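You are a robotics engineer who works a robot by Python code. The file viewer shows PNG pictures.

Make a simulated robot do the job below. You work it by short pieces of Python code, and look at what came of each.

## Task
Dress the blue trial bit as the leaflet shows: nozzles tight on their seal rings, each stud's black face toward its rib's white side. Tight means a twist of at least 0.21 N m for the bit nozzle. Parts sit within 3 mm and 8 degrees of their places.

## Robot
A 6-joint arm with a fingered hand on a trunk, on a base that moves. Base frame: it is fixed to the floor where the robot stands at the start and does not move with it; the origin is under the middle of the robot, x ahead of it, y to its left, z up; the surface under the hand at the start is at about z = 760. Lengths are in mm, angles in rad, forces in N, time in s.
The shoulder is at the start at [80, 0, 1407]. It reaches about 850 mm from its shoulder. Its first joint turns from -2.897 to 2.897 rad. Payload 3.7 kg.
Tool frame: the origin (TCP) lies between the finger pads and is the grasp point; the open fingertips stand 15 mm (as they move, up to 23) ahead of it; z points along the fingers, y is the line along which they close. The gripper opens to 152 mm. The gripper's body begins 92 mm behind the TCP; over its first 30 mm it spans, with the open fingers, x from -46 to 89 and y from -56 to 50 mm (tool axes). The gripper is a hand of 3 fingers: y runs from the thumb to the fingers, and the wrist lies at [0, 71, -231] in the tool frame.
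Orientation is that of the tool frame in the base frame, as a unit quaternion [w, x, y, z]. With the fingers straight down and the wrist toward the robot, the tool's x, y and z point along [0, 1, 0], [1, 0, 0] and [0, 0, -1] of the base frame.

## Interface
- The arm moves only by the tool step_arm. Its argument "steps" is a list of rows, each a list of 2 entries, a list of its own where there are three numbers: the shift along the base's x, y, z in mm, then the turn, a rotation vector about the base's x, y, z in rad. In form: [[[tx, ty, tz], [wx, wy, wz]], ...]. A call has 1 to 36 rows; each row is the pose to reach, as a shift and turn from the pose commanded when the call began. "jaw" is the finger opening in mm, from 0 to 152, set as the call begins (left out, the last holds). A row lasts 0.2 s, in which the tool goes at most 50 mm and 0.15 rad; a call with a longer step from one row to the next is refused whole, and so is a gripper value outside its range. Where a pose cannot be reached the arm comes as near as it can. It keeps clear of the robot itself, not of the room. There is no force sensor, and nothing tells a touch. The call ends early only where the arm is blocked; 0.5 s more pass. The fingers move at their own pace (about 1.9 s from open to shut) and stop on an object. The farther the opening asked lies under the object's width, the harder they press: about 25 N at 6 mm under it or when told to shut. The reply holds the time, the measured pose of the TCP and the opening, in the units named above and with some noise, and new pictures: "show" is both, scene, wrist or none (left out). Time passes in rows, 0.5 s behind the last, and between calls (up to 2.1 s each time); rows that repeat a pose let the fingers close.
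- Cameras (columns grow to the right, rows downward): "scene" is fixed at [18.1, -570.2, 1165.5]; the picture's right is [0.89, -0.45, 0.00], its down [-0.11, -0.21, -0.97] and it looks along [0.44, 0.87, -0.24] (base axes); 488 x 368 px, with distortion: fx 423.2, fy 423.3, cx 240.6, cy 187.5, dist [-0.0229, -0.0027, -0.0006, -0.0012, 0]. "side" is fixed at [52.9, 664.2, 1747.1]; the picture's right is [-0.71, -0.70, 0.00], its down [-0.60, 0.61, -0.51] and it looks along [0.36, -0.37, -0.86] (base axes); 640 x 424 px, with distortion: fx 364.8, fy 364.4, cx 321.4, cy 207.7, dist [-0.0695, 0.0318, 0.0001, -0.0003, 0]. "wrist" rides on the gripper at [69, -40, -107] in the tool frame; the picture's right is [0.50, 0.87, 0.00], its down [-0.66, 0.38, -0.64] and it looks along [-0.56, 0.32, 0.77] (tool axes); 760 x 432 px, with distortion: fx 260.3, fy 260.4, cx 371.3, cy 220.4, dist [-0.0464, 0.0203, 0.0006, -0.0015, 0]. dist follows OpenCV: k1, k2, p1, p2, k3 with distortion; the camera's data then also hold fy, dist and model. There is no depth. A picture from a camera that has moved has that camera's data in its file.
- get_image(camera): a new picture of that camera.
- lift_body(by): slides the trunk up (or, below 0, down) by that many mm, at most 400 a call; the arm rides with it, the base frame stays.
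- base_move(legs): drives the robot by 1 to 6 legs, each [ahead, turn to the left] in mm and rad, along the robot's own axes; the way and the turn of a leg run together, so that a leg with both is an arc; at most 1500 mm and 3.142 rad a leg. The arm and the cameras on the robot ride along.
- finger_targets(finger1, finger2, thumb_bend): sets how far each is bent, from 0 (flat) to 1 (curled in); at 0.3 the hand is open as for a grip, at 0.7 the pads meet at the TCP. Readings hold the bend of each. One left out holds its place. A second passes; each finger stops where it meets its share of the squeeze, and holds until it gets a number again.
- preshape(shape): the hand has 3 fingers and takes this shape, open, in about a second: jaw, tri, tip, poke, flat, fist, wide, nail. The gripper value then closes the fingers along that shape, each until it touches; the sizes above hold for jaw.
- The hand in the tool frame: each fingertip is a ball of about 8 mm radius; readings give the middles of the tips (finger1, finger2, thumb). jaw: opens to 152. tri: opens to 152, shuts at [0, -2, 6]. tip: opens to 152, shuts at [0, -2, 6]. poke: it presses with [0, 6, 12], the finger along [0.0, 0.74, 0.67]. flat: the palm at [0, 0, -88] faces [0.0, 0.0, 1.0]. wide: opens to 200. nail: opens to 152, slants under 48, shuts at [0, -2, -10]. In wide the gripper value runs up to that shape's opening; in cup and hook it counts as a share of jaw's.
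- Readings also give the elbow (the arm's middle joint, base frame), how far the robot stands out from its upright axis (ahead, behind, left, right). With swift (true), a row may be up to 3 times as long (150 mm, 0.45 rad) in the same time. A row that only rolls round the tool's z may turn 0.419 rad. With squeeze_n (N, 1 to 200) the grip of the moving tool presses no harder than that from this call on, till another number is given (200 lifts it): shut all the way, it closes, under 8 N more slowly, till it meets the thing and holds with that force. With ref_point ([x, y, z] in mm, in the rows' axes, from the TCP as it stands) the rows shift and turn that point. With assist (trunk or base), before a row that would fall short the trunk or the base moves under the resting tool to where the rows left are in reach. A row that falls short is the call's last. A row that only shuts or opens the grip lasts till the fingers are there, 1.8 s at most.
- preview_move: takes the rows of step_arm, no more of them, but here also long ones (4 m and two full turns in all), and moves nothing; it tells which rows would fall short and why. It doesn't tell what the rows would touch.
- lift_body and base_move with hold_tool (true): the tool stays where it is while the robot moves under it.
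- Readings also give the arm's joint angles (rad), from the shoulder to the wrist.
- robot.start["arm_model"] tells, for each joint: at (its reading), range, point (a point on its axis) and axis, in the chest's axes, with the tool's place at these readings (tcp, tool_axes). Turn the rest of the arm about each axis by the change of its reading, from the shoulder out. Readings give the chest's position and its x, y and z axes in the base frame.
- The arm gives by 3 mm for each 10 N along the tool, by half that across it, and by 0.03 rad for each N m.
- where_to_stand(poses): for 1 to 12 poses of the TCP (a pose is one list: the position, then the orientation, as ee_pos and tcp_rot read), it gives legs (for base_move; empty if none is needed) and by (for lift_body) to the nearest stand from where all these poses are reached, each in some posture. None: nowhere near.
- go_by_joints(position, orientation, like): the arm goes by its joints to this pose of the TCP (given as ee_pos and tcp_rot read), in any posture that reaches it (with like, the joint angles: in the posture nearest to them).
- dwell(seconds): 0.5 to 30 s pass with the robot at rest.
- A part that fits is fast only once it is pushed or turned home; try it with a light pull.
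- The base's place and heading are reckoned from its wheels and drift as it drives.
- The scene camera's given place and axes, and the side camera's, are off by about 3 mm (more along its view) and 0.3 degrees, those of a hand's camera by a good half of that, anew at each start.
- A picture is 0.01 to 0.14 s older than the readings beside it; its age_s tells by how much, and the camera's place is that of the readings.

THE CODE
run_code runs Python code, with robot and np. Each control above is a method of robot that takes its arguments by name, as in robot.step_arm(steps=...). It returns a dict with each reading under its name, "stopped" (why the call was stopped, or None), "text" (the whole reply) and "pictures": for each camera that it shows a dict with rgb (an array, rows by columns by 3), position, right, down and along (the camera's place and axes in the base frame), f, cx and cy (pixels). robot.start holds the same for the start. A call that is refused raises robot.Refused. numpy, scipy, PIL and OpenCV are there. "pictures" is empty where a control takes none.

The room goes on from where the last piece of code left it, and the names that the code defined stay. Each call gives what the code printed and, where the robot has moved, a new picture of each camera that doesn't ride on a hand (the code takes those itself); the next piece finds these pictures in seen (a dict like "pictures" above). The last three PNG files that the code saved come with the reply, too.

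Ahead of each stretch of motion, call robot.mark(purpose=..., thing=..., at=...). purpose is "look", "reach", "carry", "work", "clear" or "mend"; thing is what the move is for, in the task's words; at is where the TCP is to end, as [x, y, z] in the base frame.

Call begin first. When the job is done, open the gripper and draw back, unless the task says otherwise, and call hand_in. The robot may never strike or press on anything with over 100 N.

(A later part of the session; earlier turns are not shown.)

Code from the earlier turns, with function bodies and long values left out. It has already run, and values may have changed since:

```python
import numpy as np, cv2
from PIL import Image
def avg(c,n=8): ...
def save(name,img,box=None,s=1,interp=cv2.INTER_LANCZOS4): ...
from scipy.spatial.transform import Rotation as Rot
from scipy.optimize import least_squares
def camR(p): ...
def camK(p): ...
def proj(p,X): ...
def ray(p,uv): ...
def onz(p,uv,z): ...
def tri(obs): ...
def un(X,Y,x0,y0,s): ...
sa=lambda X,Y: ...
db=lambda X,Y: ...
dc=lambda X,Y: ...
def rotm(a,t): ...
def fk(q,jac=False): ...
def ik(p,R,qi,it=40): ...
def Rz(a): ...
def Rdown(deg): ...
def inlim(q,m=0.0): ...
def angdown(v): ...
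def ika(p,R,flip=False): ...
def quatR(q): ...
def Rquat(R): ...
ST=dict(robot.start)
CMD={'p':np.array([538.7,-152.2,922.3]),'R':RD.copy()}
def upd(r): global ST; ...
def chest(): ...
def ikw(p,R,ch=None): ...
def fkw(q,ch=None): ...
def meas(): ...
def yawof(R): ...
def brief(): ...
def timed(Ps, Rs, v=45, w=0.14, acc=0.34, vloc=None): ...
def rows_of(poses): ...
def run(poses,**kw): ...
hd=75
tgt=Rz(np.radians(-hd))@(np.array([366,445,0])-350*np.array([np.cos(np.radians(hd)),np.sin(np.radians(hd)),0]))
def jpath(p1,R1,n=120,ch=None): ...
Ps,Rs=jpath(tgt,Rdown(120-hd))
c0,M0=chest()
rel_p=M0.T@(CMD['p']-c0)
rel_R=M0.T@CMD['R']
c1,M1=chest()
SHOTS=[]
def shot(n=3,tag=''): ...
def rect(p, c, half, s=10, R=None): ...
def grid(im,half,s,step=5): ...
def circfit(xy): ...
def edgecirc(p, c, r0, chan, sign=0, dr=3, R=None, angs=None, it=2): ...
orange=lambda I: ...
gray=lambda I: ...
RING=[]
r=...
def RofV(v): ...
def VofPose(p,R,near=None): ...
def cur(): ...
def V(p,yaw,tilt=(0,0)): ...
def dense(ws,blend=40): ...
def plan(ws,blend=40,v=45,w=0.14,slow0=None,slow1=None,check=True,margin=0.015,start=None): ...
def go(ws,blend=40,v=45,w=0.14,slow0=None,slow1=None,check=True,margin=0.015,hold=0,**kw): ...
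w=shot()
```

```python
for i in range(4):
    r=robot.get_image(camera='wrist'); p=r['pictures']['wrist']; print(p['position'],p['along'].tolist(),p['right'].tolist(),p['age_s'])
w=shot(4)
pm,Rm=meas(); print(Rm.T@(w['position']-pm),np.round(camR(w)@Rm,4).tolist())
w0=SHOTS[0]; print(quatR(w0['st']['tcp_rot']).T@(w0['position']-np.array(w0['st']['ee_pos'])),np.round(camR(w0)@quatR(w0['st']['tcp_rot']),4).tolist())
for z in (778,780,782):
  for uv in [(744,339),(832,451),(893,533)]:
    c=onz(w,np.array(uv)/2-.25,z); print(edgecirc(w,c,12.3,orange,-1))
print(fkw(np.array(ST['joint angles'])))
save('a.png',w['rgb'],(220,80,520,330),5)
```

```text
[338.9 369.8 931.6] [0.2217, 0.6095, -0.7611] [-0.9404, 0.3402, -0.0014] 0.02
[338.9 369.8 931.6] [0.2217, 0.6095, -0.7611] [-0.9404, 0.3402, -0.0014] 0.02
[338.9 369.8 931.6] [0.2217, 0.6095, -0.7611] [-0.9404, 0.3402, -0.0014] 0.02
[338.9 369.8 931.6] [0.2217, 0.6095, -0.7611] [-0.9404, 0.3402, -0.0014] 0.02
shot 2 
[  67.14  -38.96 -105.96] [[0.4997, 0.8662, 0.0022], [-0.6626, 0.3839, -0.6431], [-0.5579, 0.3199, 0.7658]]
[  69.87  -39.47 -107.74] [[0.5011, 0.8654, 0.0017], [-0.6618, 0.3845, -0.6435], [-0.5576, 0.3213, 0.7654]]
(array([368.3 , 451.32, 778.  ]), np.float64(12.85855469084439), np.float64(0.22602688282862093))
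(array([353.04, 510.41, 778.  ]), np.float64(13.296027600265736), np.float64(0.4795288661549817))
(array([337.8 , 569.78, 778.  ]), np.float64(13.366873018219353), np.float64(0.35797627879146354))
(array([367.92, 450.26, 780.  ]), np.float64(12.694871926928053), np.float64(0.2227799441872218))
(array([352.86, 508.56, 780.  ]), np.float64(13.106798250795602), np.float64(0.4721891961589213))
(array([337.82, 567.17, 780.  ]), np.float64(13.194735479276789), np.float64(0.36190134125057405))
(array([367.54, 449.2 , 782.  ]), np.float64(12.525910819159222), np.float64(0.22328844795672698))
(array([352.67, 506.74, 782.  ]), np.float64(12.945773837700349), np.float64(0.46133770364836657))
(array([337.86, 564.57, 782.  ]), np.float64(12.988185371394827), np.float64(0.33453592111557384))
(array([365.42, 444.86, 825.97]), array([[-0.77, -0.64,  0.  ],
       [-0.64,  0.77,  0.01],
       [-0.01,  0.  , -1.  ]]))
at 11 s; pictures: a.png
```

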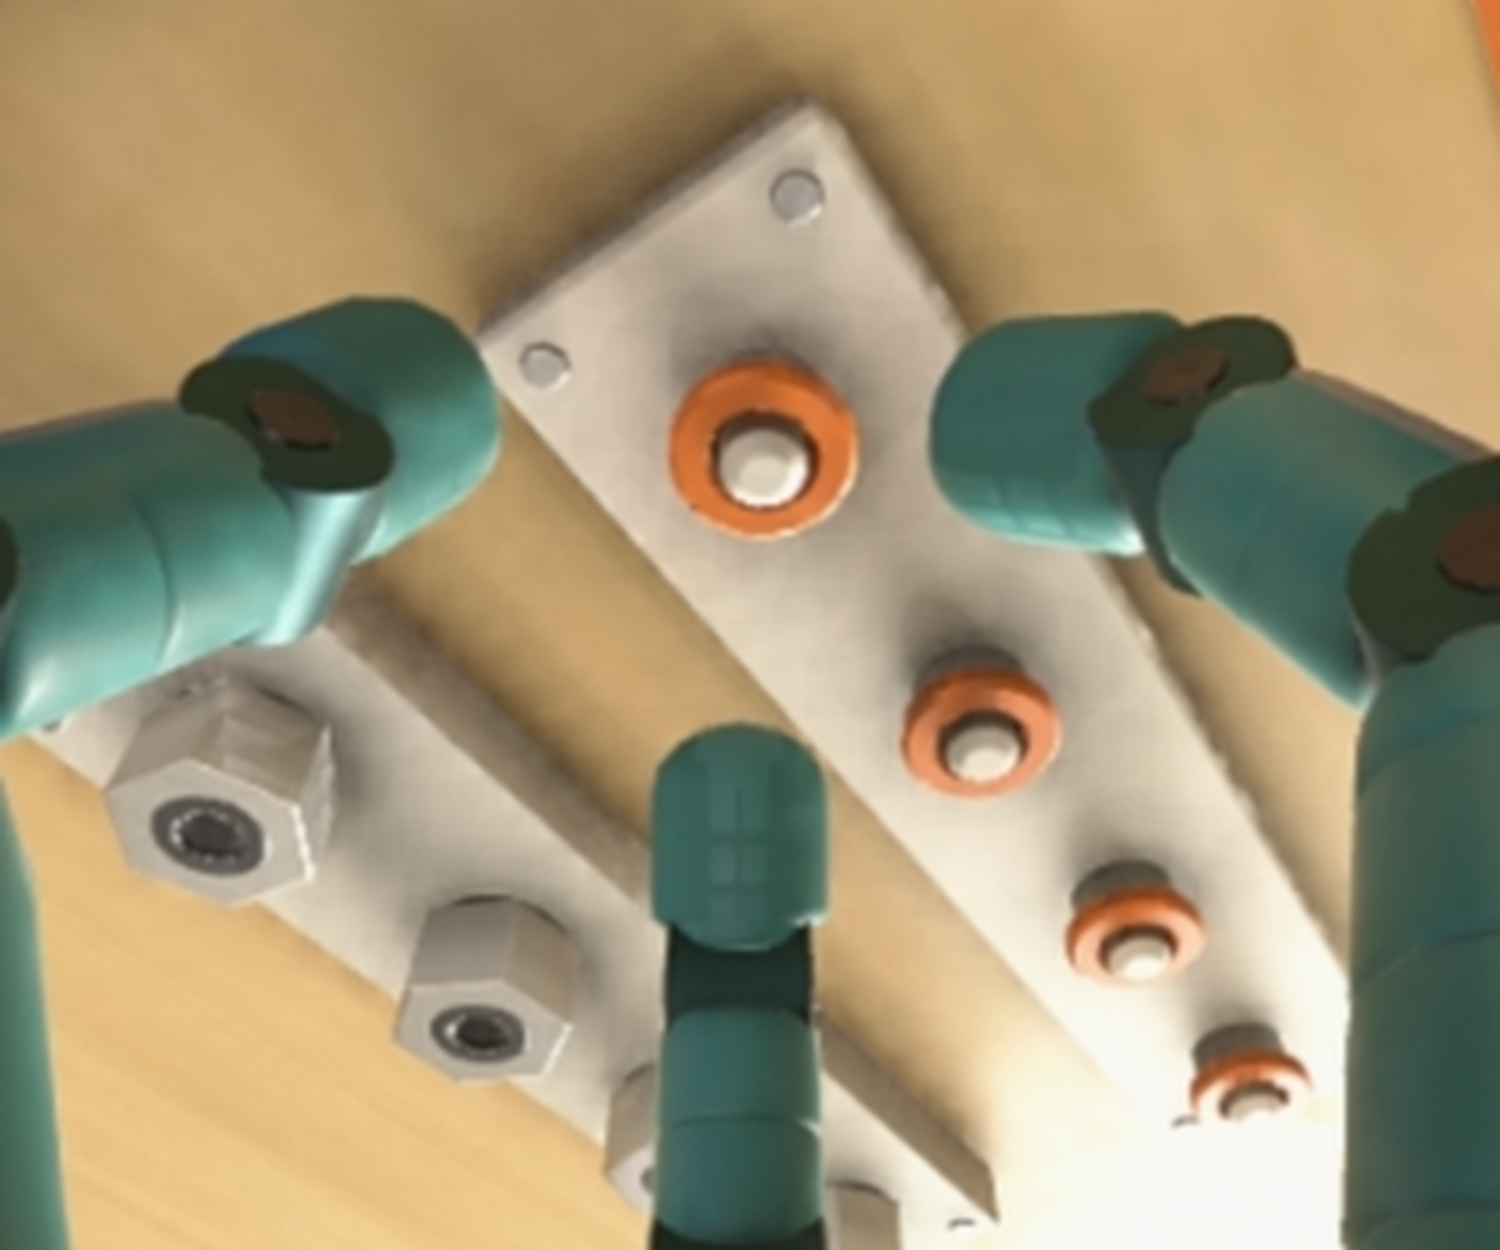

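```python
a30=np.radians(30);a40=np.radians(40)
_r=np.array([np.sin(a30),np.cos(a30),0]); _h=np.array([-np.cos(a30),np.sin(a30),0]); _z=np.array([0,0,1.])
HE_R0=np.array([_r,np.cos(a40)*_h-np.sin(a40)*_z,np.sin(a40)*_h+np.cos(a40)*_z])   # rows: cam axes in tool frame
HE_p0=np.array([69.3,-40,-107.])
HE={'p':HE_p0.copy(),'R':HE_R0.copy()}
def rmean(Rs): return Rot.from_matrix(np.array(Rs)).mean().as_matrix()
def est(w):
    st=w['st']; p1=np.array(st['ee_pos']); R1=quatR(st['tcp_rot'])
    R2=camR(w).T@HE_R0; R=rmean([R1,R2]); p2=w['position']-R@HE_p0
    return (p1+p2)/2,R
def withpose(w,p,R):
    o=dict(w); o['position']=p+R@HE['p']; M=HE['R']@R.T; o['right'],o['down'],o['along']=M; return o
def sync(w,gain=1.0):
    p,R=est(w); CMD['p']=CMD['p']+gain*(p-CMD['p'])
    CMD['R']=Rot.from_rotvec(gain*Rot.from_matrix(R@CMD['R'].T).as_rotvec()).as_matrix()@CMD['R']
w=SHOTS[2]; p,R=est(w); print(p,R[:,2].round(4).tolist(),yawof(R)); sync(w); CMD['p']=np.array([365.6,444.7,825.8])
ww=withpose(w,CMD['p'],CMD['R'])
for z in (780,781,782,783):
    cs=[edgecirc(ww,onz(ww,np.array(uv)/2-.25,z),12.3,orange,-1)[0] for uv in [(744,339),(832,451),(893,533)]]
    print(z,cs[0],np.linalg.norm(np.diff(cs,axis=0),axis=1))
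for uv in [(545,365),(797,196)]:
    print(tri([(ww,un(*uv,220,80,5)),(SHOTS[0],un(*{545:(443,297),797:(592,133)}[uv[0]],270,40,6))]))
```

```text
[365.86 444.69 825.7 ] [0.0028, 0.0068, -1.0] 130.12233840244
780 [367.03 449.54 780.  ] [60.49 60.77]
781 [366.85 449.01 781.  ] [60.08 60.35]
782 [366.65 448.48 782.  ] [59.69 59.96]
783 [366.47 447.94 783.  ] [59.3  59.57]
(array([390.26, 430.68, 774.75]), [0.17, 0.09])
(array([351.87, 420.44, 776.94]), [0.15, 0.08])
at 11 s; pictures: none, as the robot has not moved
```

```python
go([V([366.8,448.9,805],130),V([366.8,448.9,787.5],130)],blend=10,v=20)
print(ST['fingertips'],ST['bend'])
w=shot(3); p,R=est(w); print(p,R[:,2].round(4).tolist())
ww=withpose(w,CMD['p'],CMD['R'])
for z in (779,780,781,782,783):
    cs=[edgecirc(ww,onz(ww,proj(ww,np.array([366.8,448.9,781])+k*np.array([-15,58.1,0])),z),12.3,orange,-1) for k in (0,1)]
    print(z,cs,np.linalg.norm(cs[0][0]-cs[1][0]))
save('a.png',w['rgb'],(220,100,520,350),5)
s=avg('scene',6); save('b.png',s['rgb'],(150,180,230,255),12)
```

```text
t 12.7 p [368.2 448.7 786.8] yaw 130.1 z [0.001, -0.004, -1.0] d [ 1.4 -0.2 -0.7] w 42.3 q [0.93, -0.124, 0.0, 1.368, -0.747, -1.124, -1.592] stop None chest [89.6, 338.6, 1477.0]
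[[24.3, 14.2, 6.2], [-25.5, 14.6, 5.4], [-0.1, -30.4, 5.5]] [0.59, 0.59, 0.59]
shot 3 
[368.26 449.23 786.53] [0.0009, -0.0035, -1.0]
779 [(array([366.12, 451.91, 779.  ]), np.float64(13.13041624539664), np.float64(0.3635439824104294)), (array([351.29, 511.38, 779.  ]), np.float64(13.483132113496909), np.float64(0.39437587842216537))] 61.28539755025296
780 [(array([366.08, 451.34, 780.  ]), np.float64(12.873911591666115), np.float64(0.281234674938891)), (array([351.19, 510.27, 780.  ]), np.float64(13.339559148422804), np.float64(0.38829851273429217))] 60.785148292827344
781 [(array([365.64, 450.57, 781.  ]), np.float64(12.922807567896982), np.float64(0.3272184575202761)), (array([351.  , 509.67, 781.  ]), np.float64(12.967850067371756), np.float64(0.26897812923830067))] 60.88995105223838
782 [(array([365.43, 449.9 , 782.  ]), np.float64(12.792821845684296), np.float64(0.3276591086450935)), (array([350.85, 508.73, 782.  ]), np.float64(12.797995328568014), np.float64(0.263786162890705))] 60.61034307406926
783 [(array([365.2 , 449.21, 783.  ]), np.float64(12.677780581995366), np.float64(0.3271686312222366)), (array([350.28, 506.59, 783.  ]), np.float64(13.432964205386803), np.float64(0.5226723301233474))] 59.28579692636584
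at 13 s; pictures: scene, side, a.png, b.png
```

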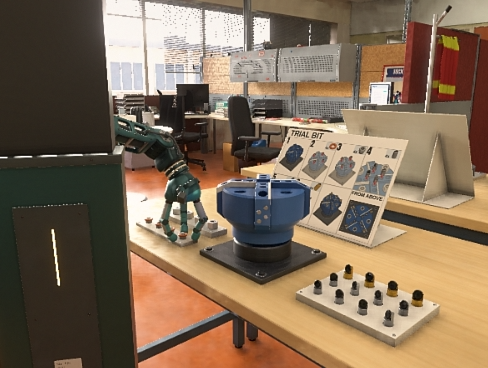

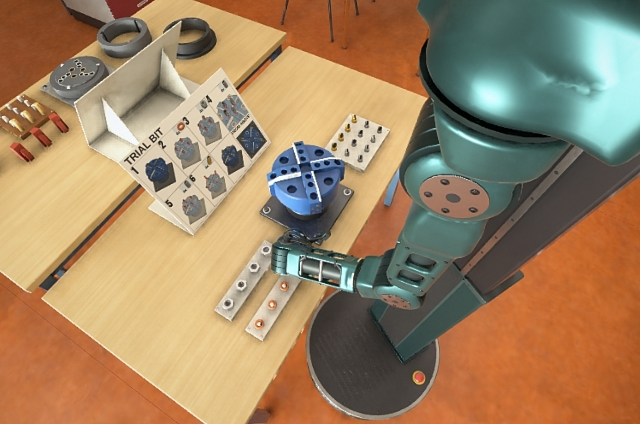

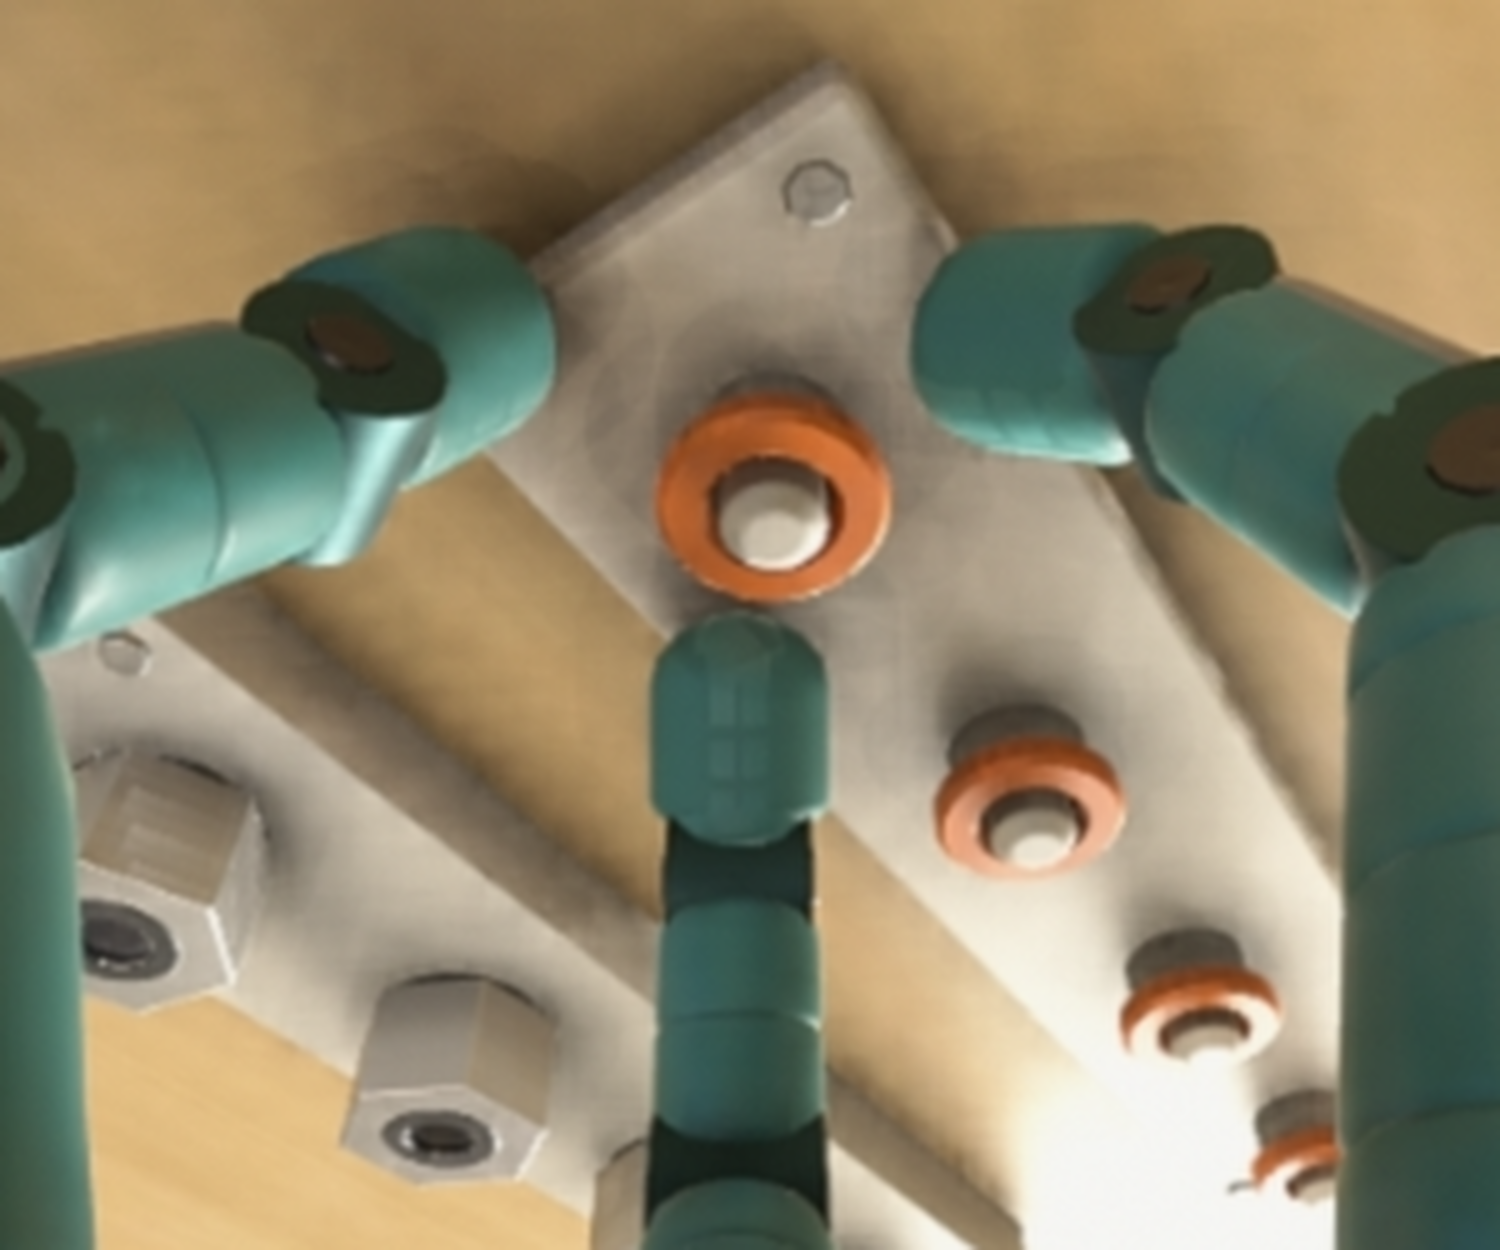

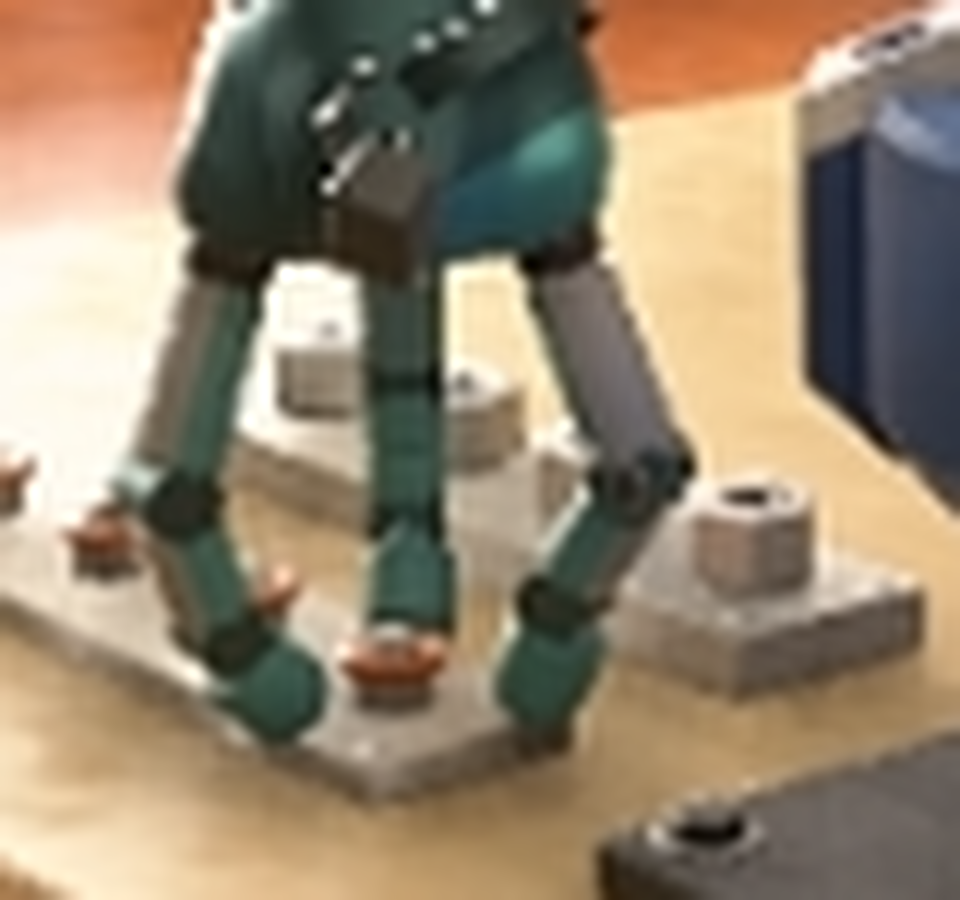

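```python
def toolcam(w): return withpose(w,np.zeros(3),np.eye(3))
def drawpts(im,p,X,box,s,col=(0,255,0),closed=True,dots=False):
    uv=(proj(p,X)-np.array(box[:2])+.5)*s-.5
    if dots:
        for u in uv.reshape(-1,2): cv2.circle(im,(int(round(u[0])),int(round(u[1]))),2,col,-1)
    else: cv2.polylines(im,[np.round(uv*16).astype(np.int32)],closed,col,1,cv2.LINE_AA,4)
def circ3(c,r,R=np.eye(3),n=60):
    a=np.linspace(0,2*np.pi,n,endpoint=False); return np.array(c)+r*np.cos(a)[:,None]*R[:,0]+r*np.sin(a)[:,None]*R[:,1]
def sph(p,c,r):
    d=np.array(c)-p['position']; d/=np.linalg.norm(d); u=np.cross(d,[0.3,0.2,1]);u/=np.linalg.norm(u); return circ3(c,r,np.c_[u,np.cross(d,u),d])
def crop(p,box,s): return np.ascontiguousarray(cv2.resize(p['rgb'][box[1]:box[3],box[0]:box[2]],None,fx=s,fy=s,interpolation=cv2.INTER_CUBIC))
tc=toolcam(w); box=(280,120,470,300); im=crop(w,box,7)
for t in ST['fingertips']: drawpts(im,tc,sph(tc,t,8),box,7)
for z in (4,5,6,7):
    print(z,edgecirc(tc,onz(tc,un(773,497,220,100,5),z),12.3,orange,-1))
drawpts(im,tc,circ3([0,0,6],12.2),box,7,(255,255,255))
Image.fromarray(im).save('a.png')
```

```text
4 (array([1.15, 1.01, 4.  ]), np.float64(12.484673806616398), np.float64(0.28665700904212343))
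5 (array([0.72, 1.44, 5.  ]), np.float64(12.726658164598996), np.float64(0.3272746740238395))
6 (array([0.09, 1.83, 6.  ]), np.float64(12.840717531353715), np.float64(0.3384244905098477))
7 (array([-0.52,  2.21,  7.  ]), np.float64(12.96207417101453), np.float64(0.3460408121829266))
at 13 s; pictures: a.png
```

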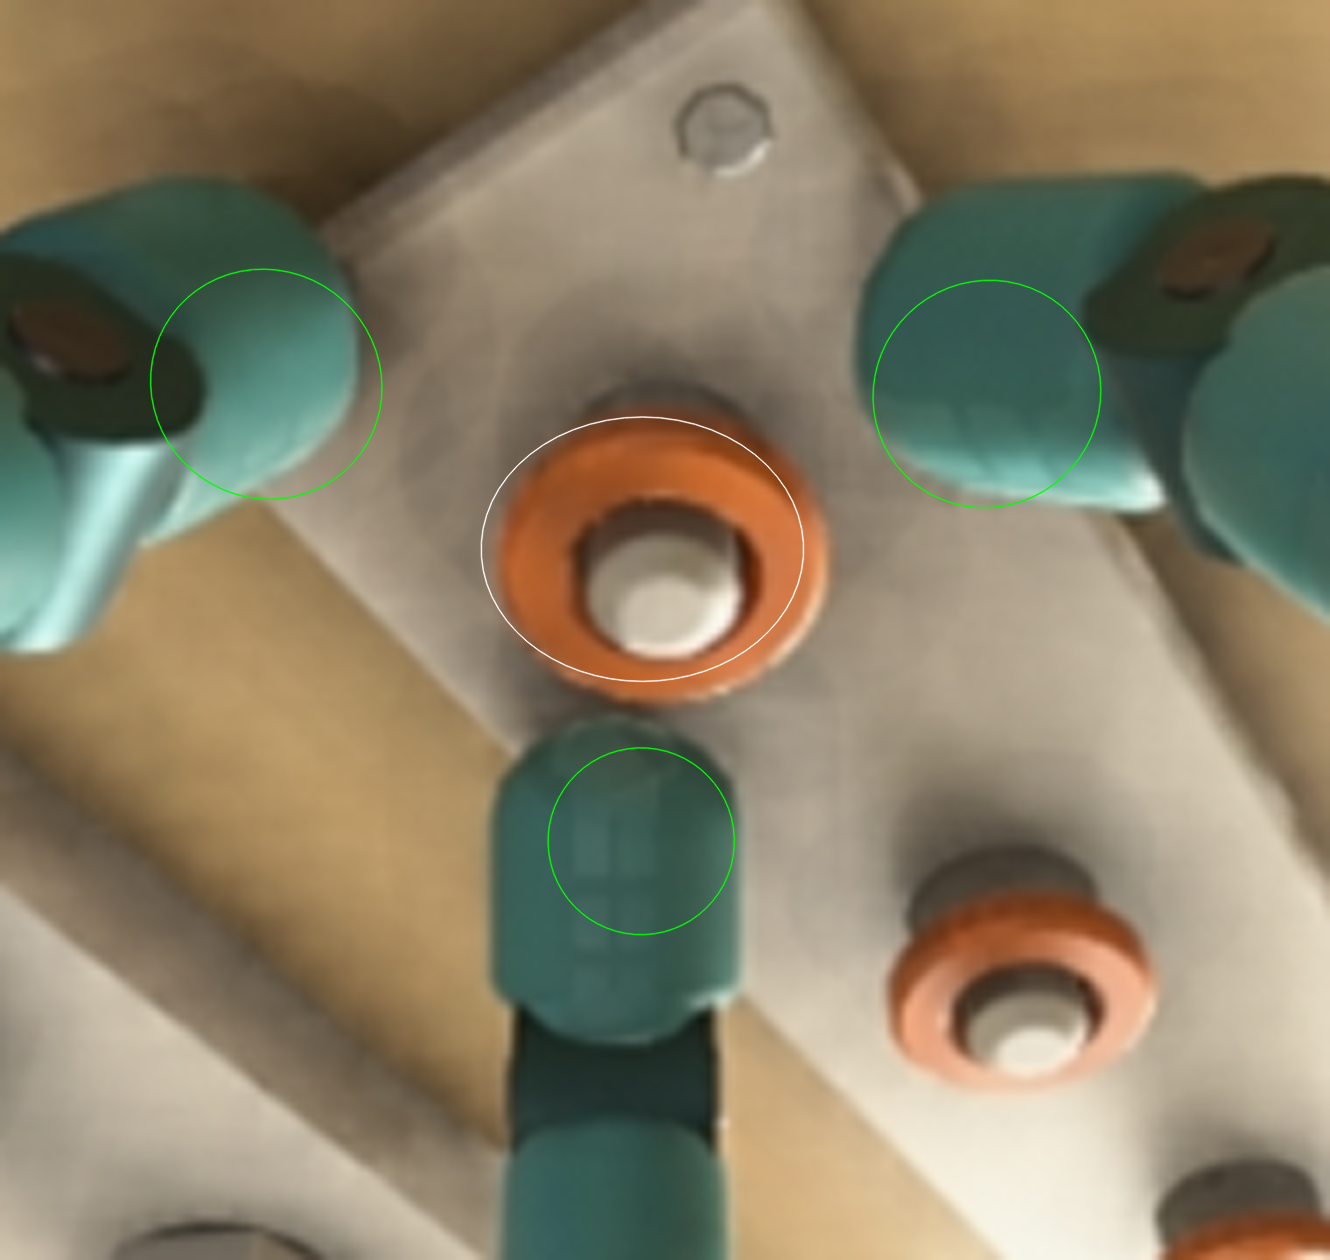

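```python
HE['p']=HE_p0+1.8*_r
def step(d,rows=1,hold=0,dyaw=0,**kw):
    v=cur(); poses=[]
    for k in range(1,rows+1):
        u=v.copy(); u[:3]+=np.array(d,float)*k/rows; u[3]+=dyaw*k/rows; poses.append((u[:3],RofV(u)))
    r=run(poses+[poses[-1]]*hold,**kw); CMD['yaw']=u[3]; brief(); return r
def grip(jaw,**kw):
    r=upd(robot.step_arm(steps=[[[0,0,0],[0,0,0]]],jaw=jaw,**kw)); brief(); print('tips',ST['fingertips'],ST['bend']); return r
step([-2.9,1.6,0])
w=shot(2); tc=toolcam(w); print(edgecirc(tc,[0,0,5.5],12.5,orange,-1))
grip(0,squeeze_n=7)
print(ST['text'])
w=shot(3); tc=toolcam(w); print(edgecirc(tc,[0,0,5.5],12.5,orange,-1))
im=crop(w,box,7)
for t in ST['fingertips']: drawpts(im,tc,sph(tc,t,8),box,7)
drawpts(im,tc,circ3([0,0,6],12.2),box,7,(255,255,255))
Image.fromarray(im).save('a.png')
```

```text
t 13.2 p [366.1 451.5 785.6] yaw 130.1 z [-0.001, -0.004, -1.0] d [ 2.2  1.  -1.9] w 42.3 q [0.916, -0.126, 0.0, 1.365, -0.749, -1.129, -1.578] stop None chest [89.6, 338.6, 1477.0]
shot 4 
(array([0.24, 0.3 , 5.5 ]), np.float64(12.751453524527546), np.float64(0.29776498891117864))
t 14.3 p [366.5 451.6 786.7] yaw 130.1 z [0.001, -0.004, -1.0] d [ 2.6  1.1 -0.8] w 17.6 q [0.918, -0.126, 0.0, 1.368, -0.749, -1.131, -1.58] stop None chest [89.5, 338.5, 1477.0]
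tips [[16.9, 9.2, 7.4], [-17.0, 10.1, 6.4], [0.4, -17.0, 6.9]] [0.64, 0.64, 0.66]
clock: 14.3
ee_pos: [366.5, 451.6, 786.7]
tcp_rot: [0.0, -0.343, 0.939, -0.002]
grip_width: 17.6
shape: jaw
bend: [0.64, 0.64, 0.66]
fingertips: [[16.9, 9.2, 7.4], [-17.0, 10.1, 6.4], [0.4, -17.0, 6.9]]
joint angles: [0.918, -0.126, 0.0, 1.368, -0.749, -1.131, -1.58]
elbow: [102.6, 413.2, 1134.3]
joints allow a turn about the tool's z of: [5.236, -0.873]
trunk travel left (down, up): [-838.0, 2.0]
robot x, y, heading: [88.7, 339.3, 1.316]
stands out: [278.0, 268.0, 304.0, 304.0]
chest position: [89.5, 338.5, 1477.0]
chest axes: [[0.2522, 0.9677, 0.0001], [-0.9677, 0.2522, 0.0], [-0.0001, -0.0001, 1.0]]
shot 5 
(array([1.3 , 0.11, 5.5 ]), np.float64(12.573922163437087), np.float64(0.21985462952069135))
at 14 s; pictures: scene, side, a.png
```

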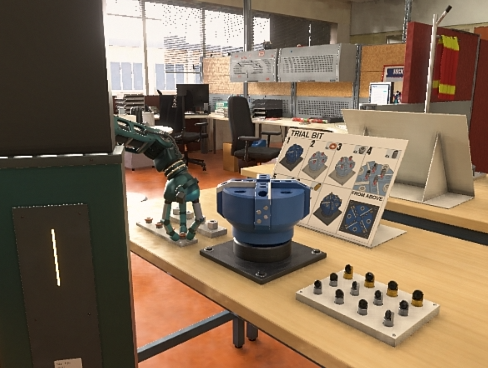

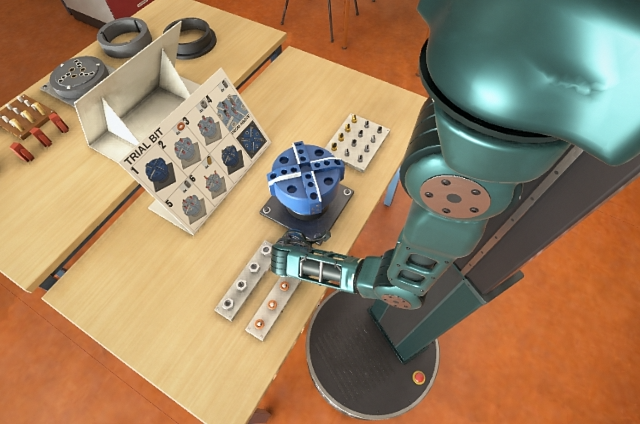

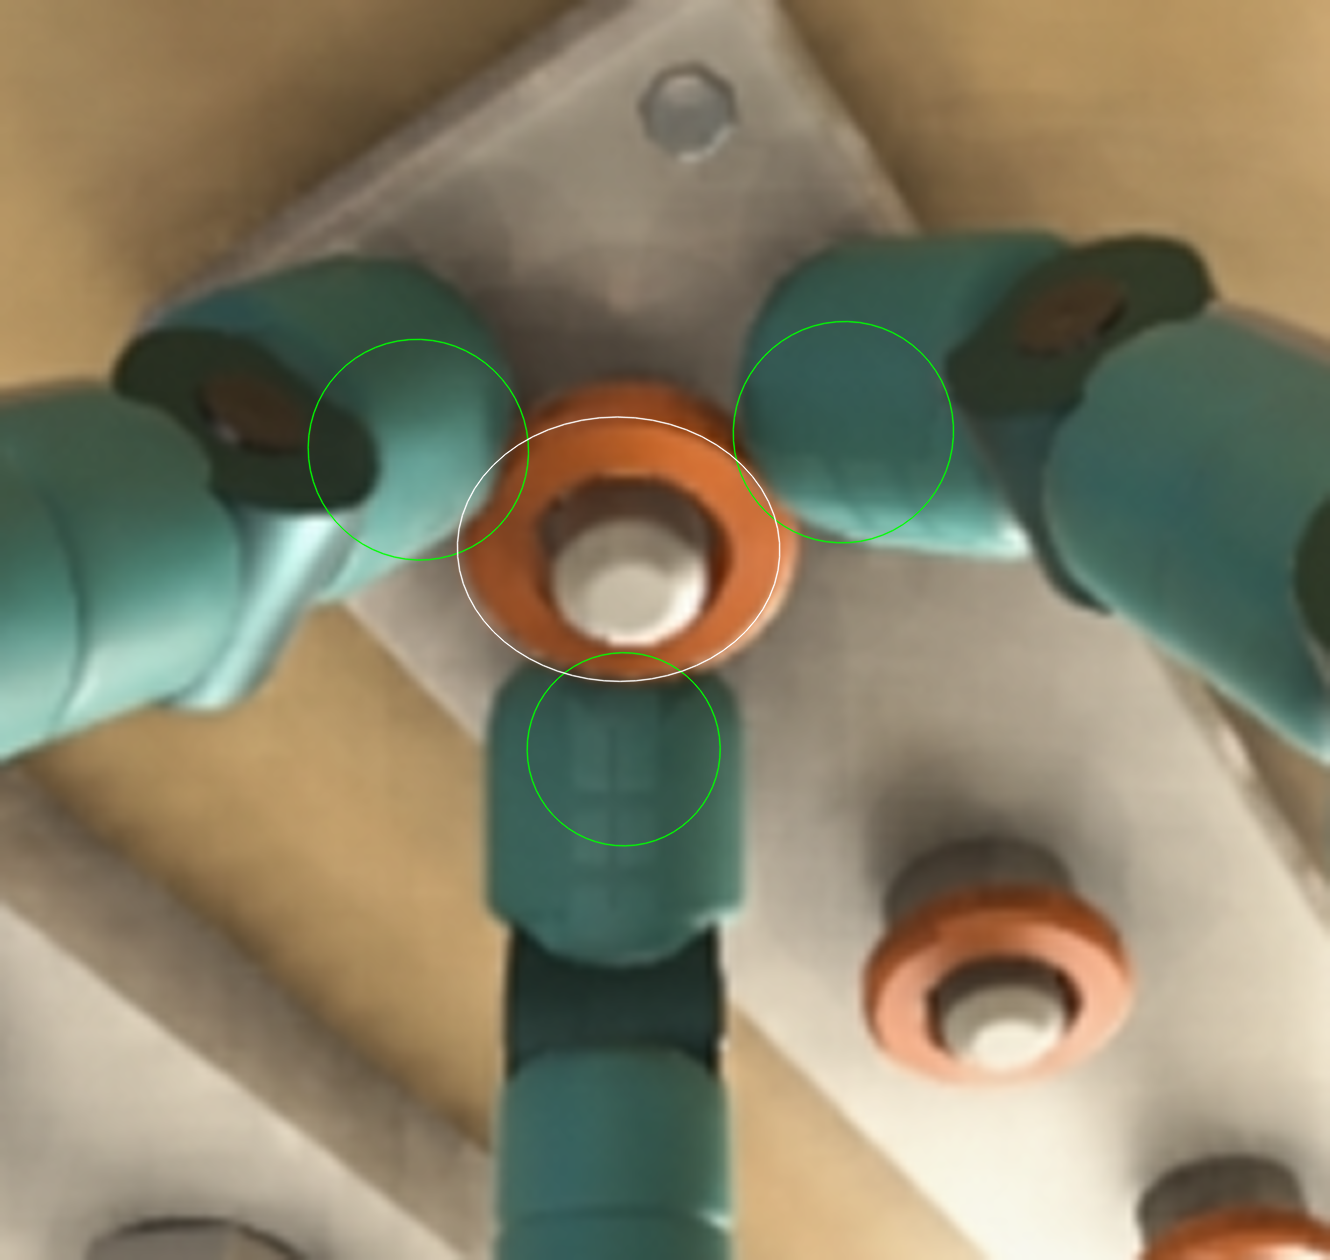

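```python
robot.mark(purpose='carry',thing='seal ring',at=[488,336,953])
c=cur()
go([V([c[0],c[1],900],125),V([385,430,995],118),V([487,336,995],104.5),V([487,336,975],104.5)],blend=[50,50,15],slow0=(10,10))
print(ST['fingertips'])
w=shot(4,'ring0 over b3'); print(est(w)); save('a.png',w['rgb'],None,2); save('b.png',w['rgb'],box,7)
```

```text
t 17.0 p [489.9 336.7 971.6] yaw 104.6 z [-0.002, -0.0, -1.0] d [ 2.9  0.7 -3.4] w 21.3 q [1.347, 0.208, 0.0, 1.693, -0.667, -1.649, -2.002] stop None chest [89.3, 338.8, 1477.0]
[[15.7, 8.7, 6.7], [-15.3, 9.0, 5.1], [0.2, -16.4, 6.3]]
shot 6 ring0 over b3
(array([490.25, 337.51, 971.54]), array([[-0.97, -0.25, -0.  ],
       [-0.25,  0.97,  0.  ],
       [ 0.  ,  0.  , -1.  ]]))
at 17 s; pictures: scene, side, a.png, b.png
```

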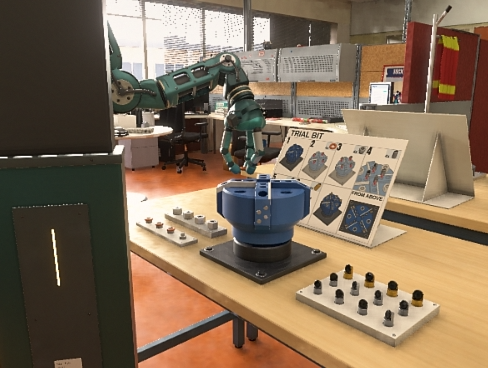

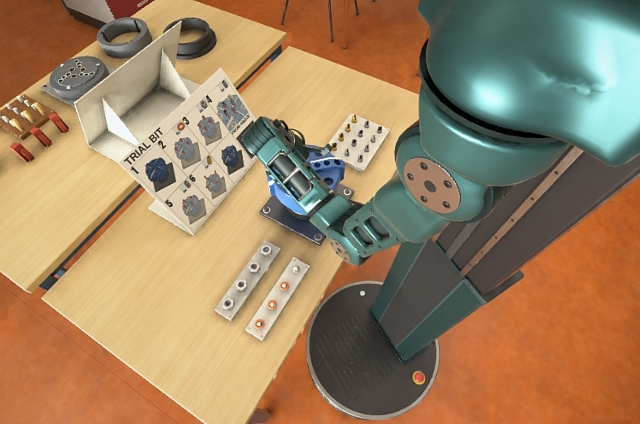

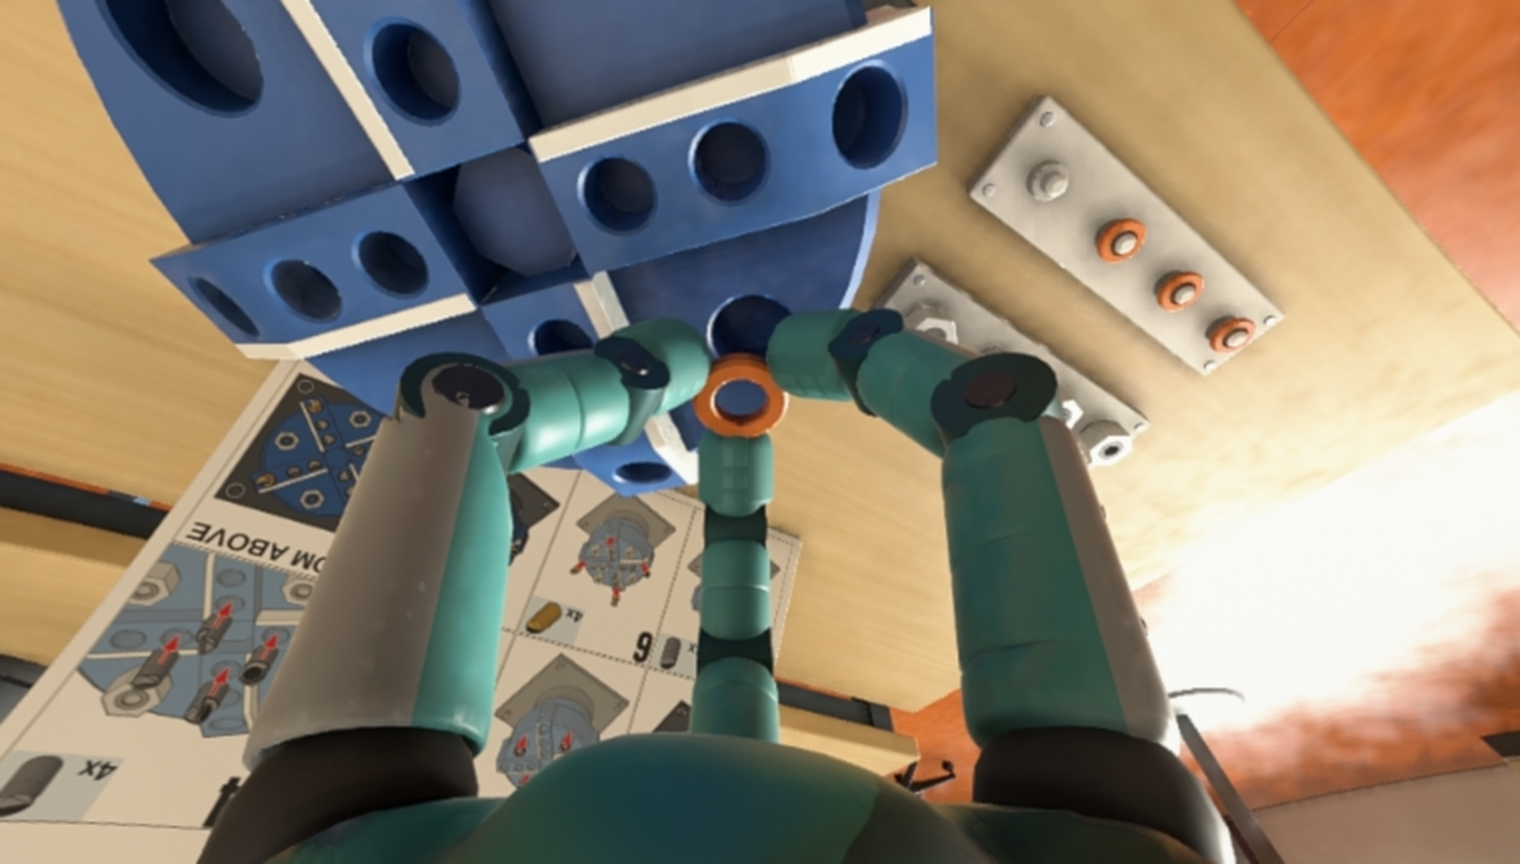

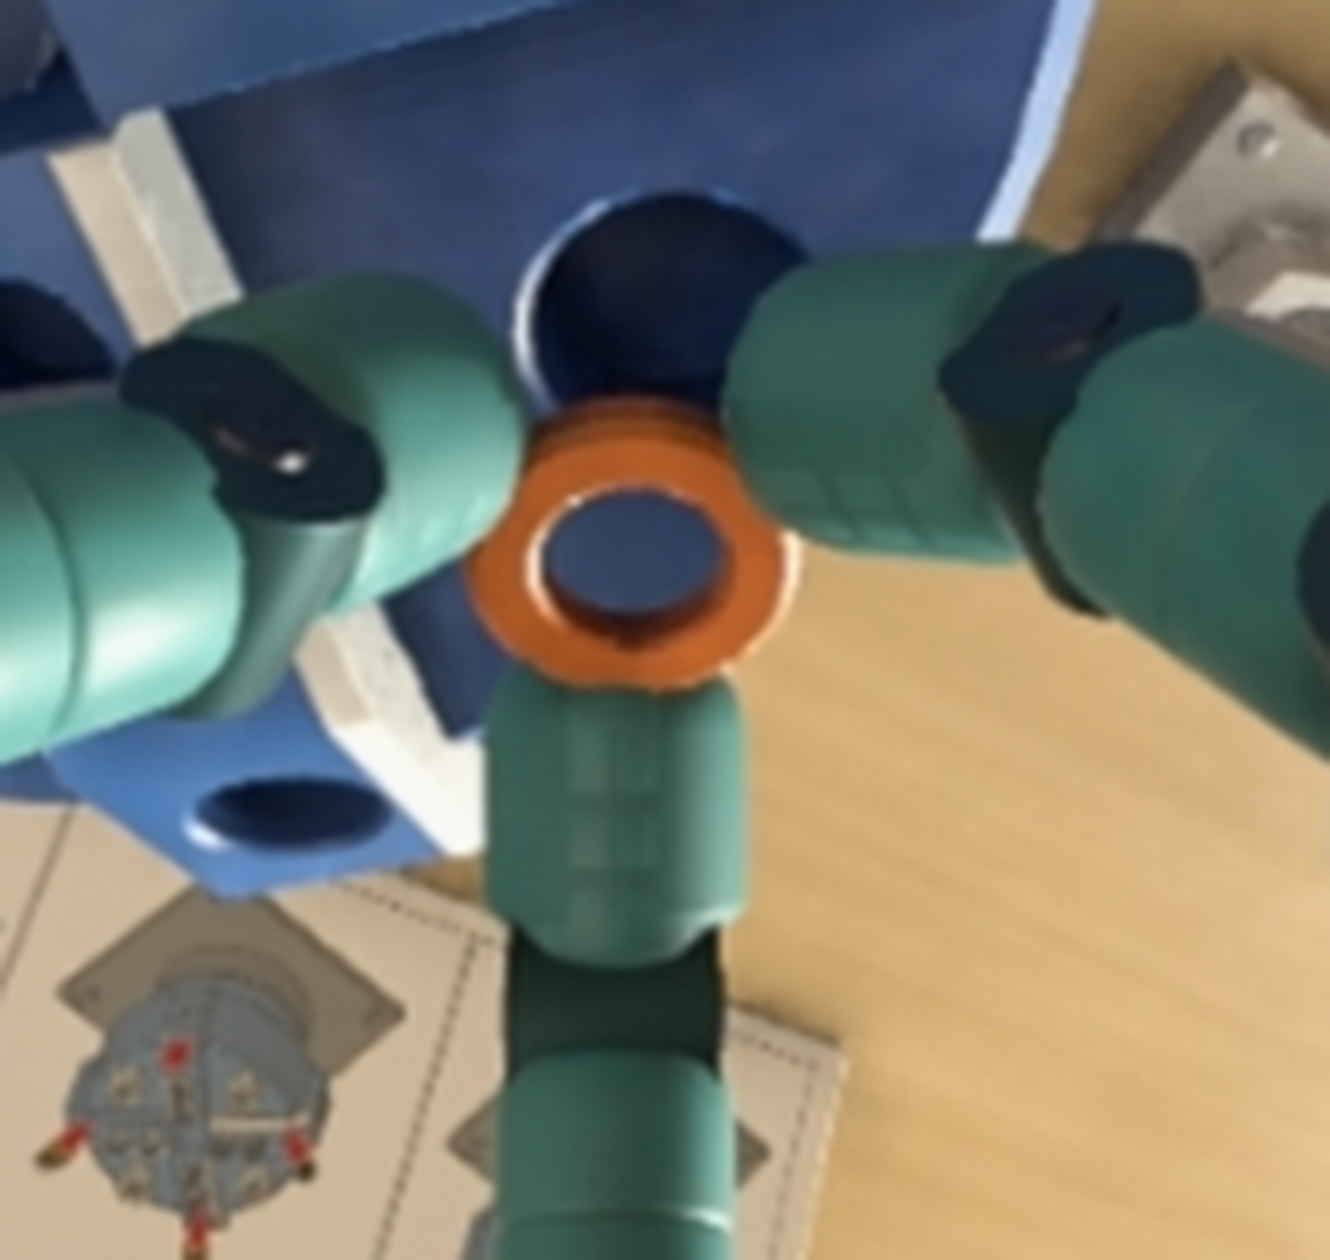

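```python
w=SHOTS[6]
g=(255*(w['rgb']/255.)**0.7).astype(np.uint8)
save('a.png',g,(230,0,480,180),6); save('b.png',g,(40,0,290,190),6)
save('c.png',w['rgb'][::-1,::-1],(540,0,760,250),5)
ww=withpose(w,*est(w))
for uv,z in [((617,194),953),((728,161),953),((411,70),953),((391,263),953),((305,290),953),((869,113),943),((222,306),943),((645,472),943)]:
    c=onz(ww,np.array(uv)/2-.25,z); print(edgecirc(ww,c,8,gray,1) if z>950 else c)
```

```text
(array([474.85, 285.17, 953.  ]), np.float64(7.952579854717254), np.float64(0.06353967384780601))
(array([452.33, 298.55, 953.  ]), np.float64(7.923011137803352), np.float64(0.04074575049936513))
(array([484.33, 242.35, 953.  ]), np.float64(8.144434158085327), np.float64(0.09703103322067808))
(array([526.78, 254.4 , 953.  ]), np.float64(7.9896472906729565), np.float64(0.05857292292025029))
(array([549.55, 240.91, 953.  ]), np.float64(7.978725920693417), np.float64(0.04878810843528303))
[424.29 314.99 943.  ]
[580.76 221.9  943.  ]
[547.65 347.5  943.  ]
at 17 s; pictures: a.png, b.png, c.png
```

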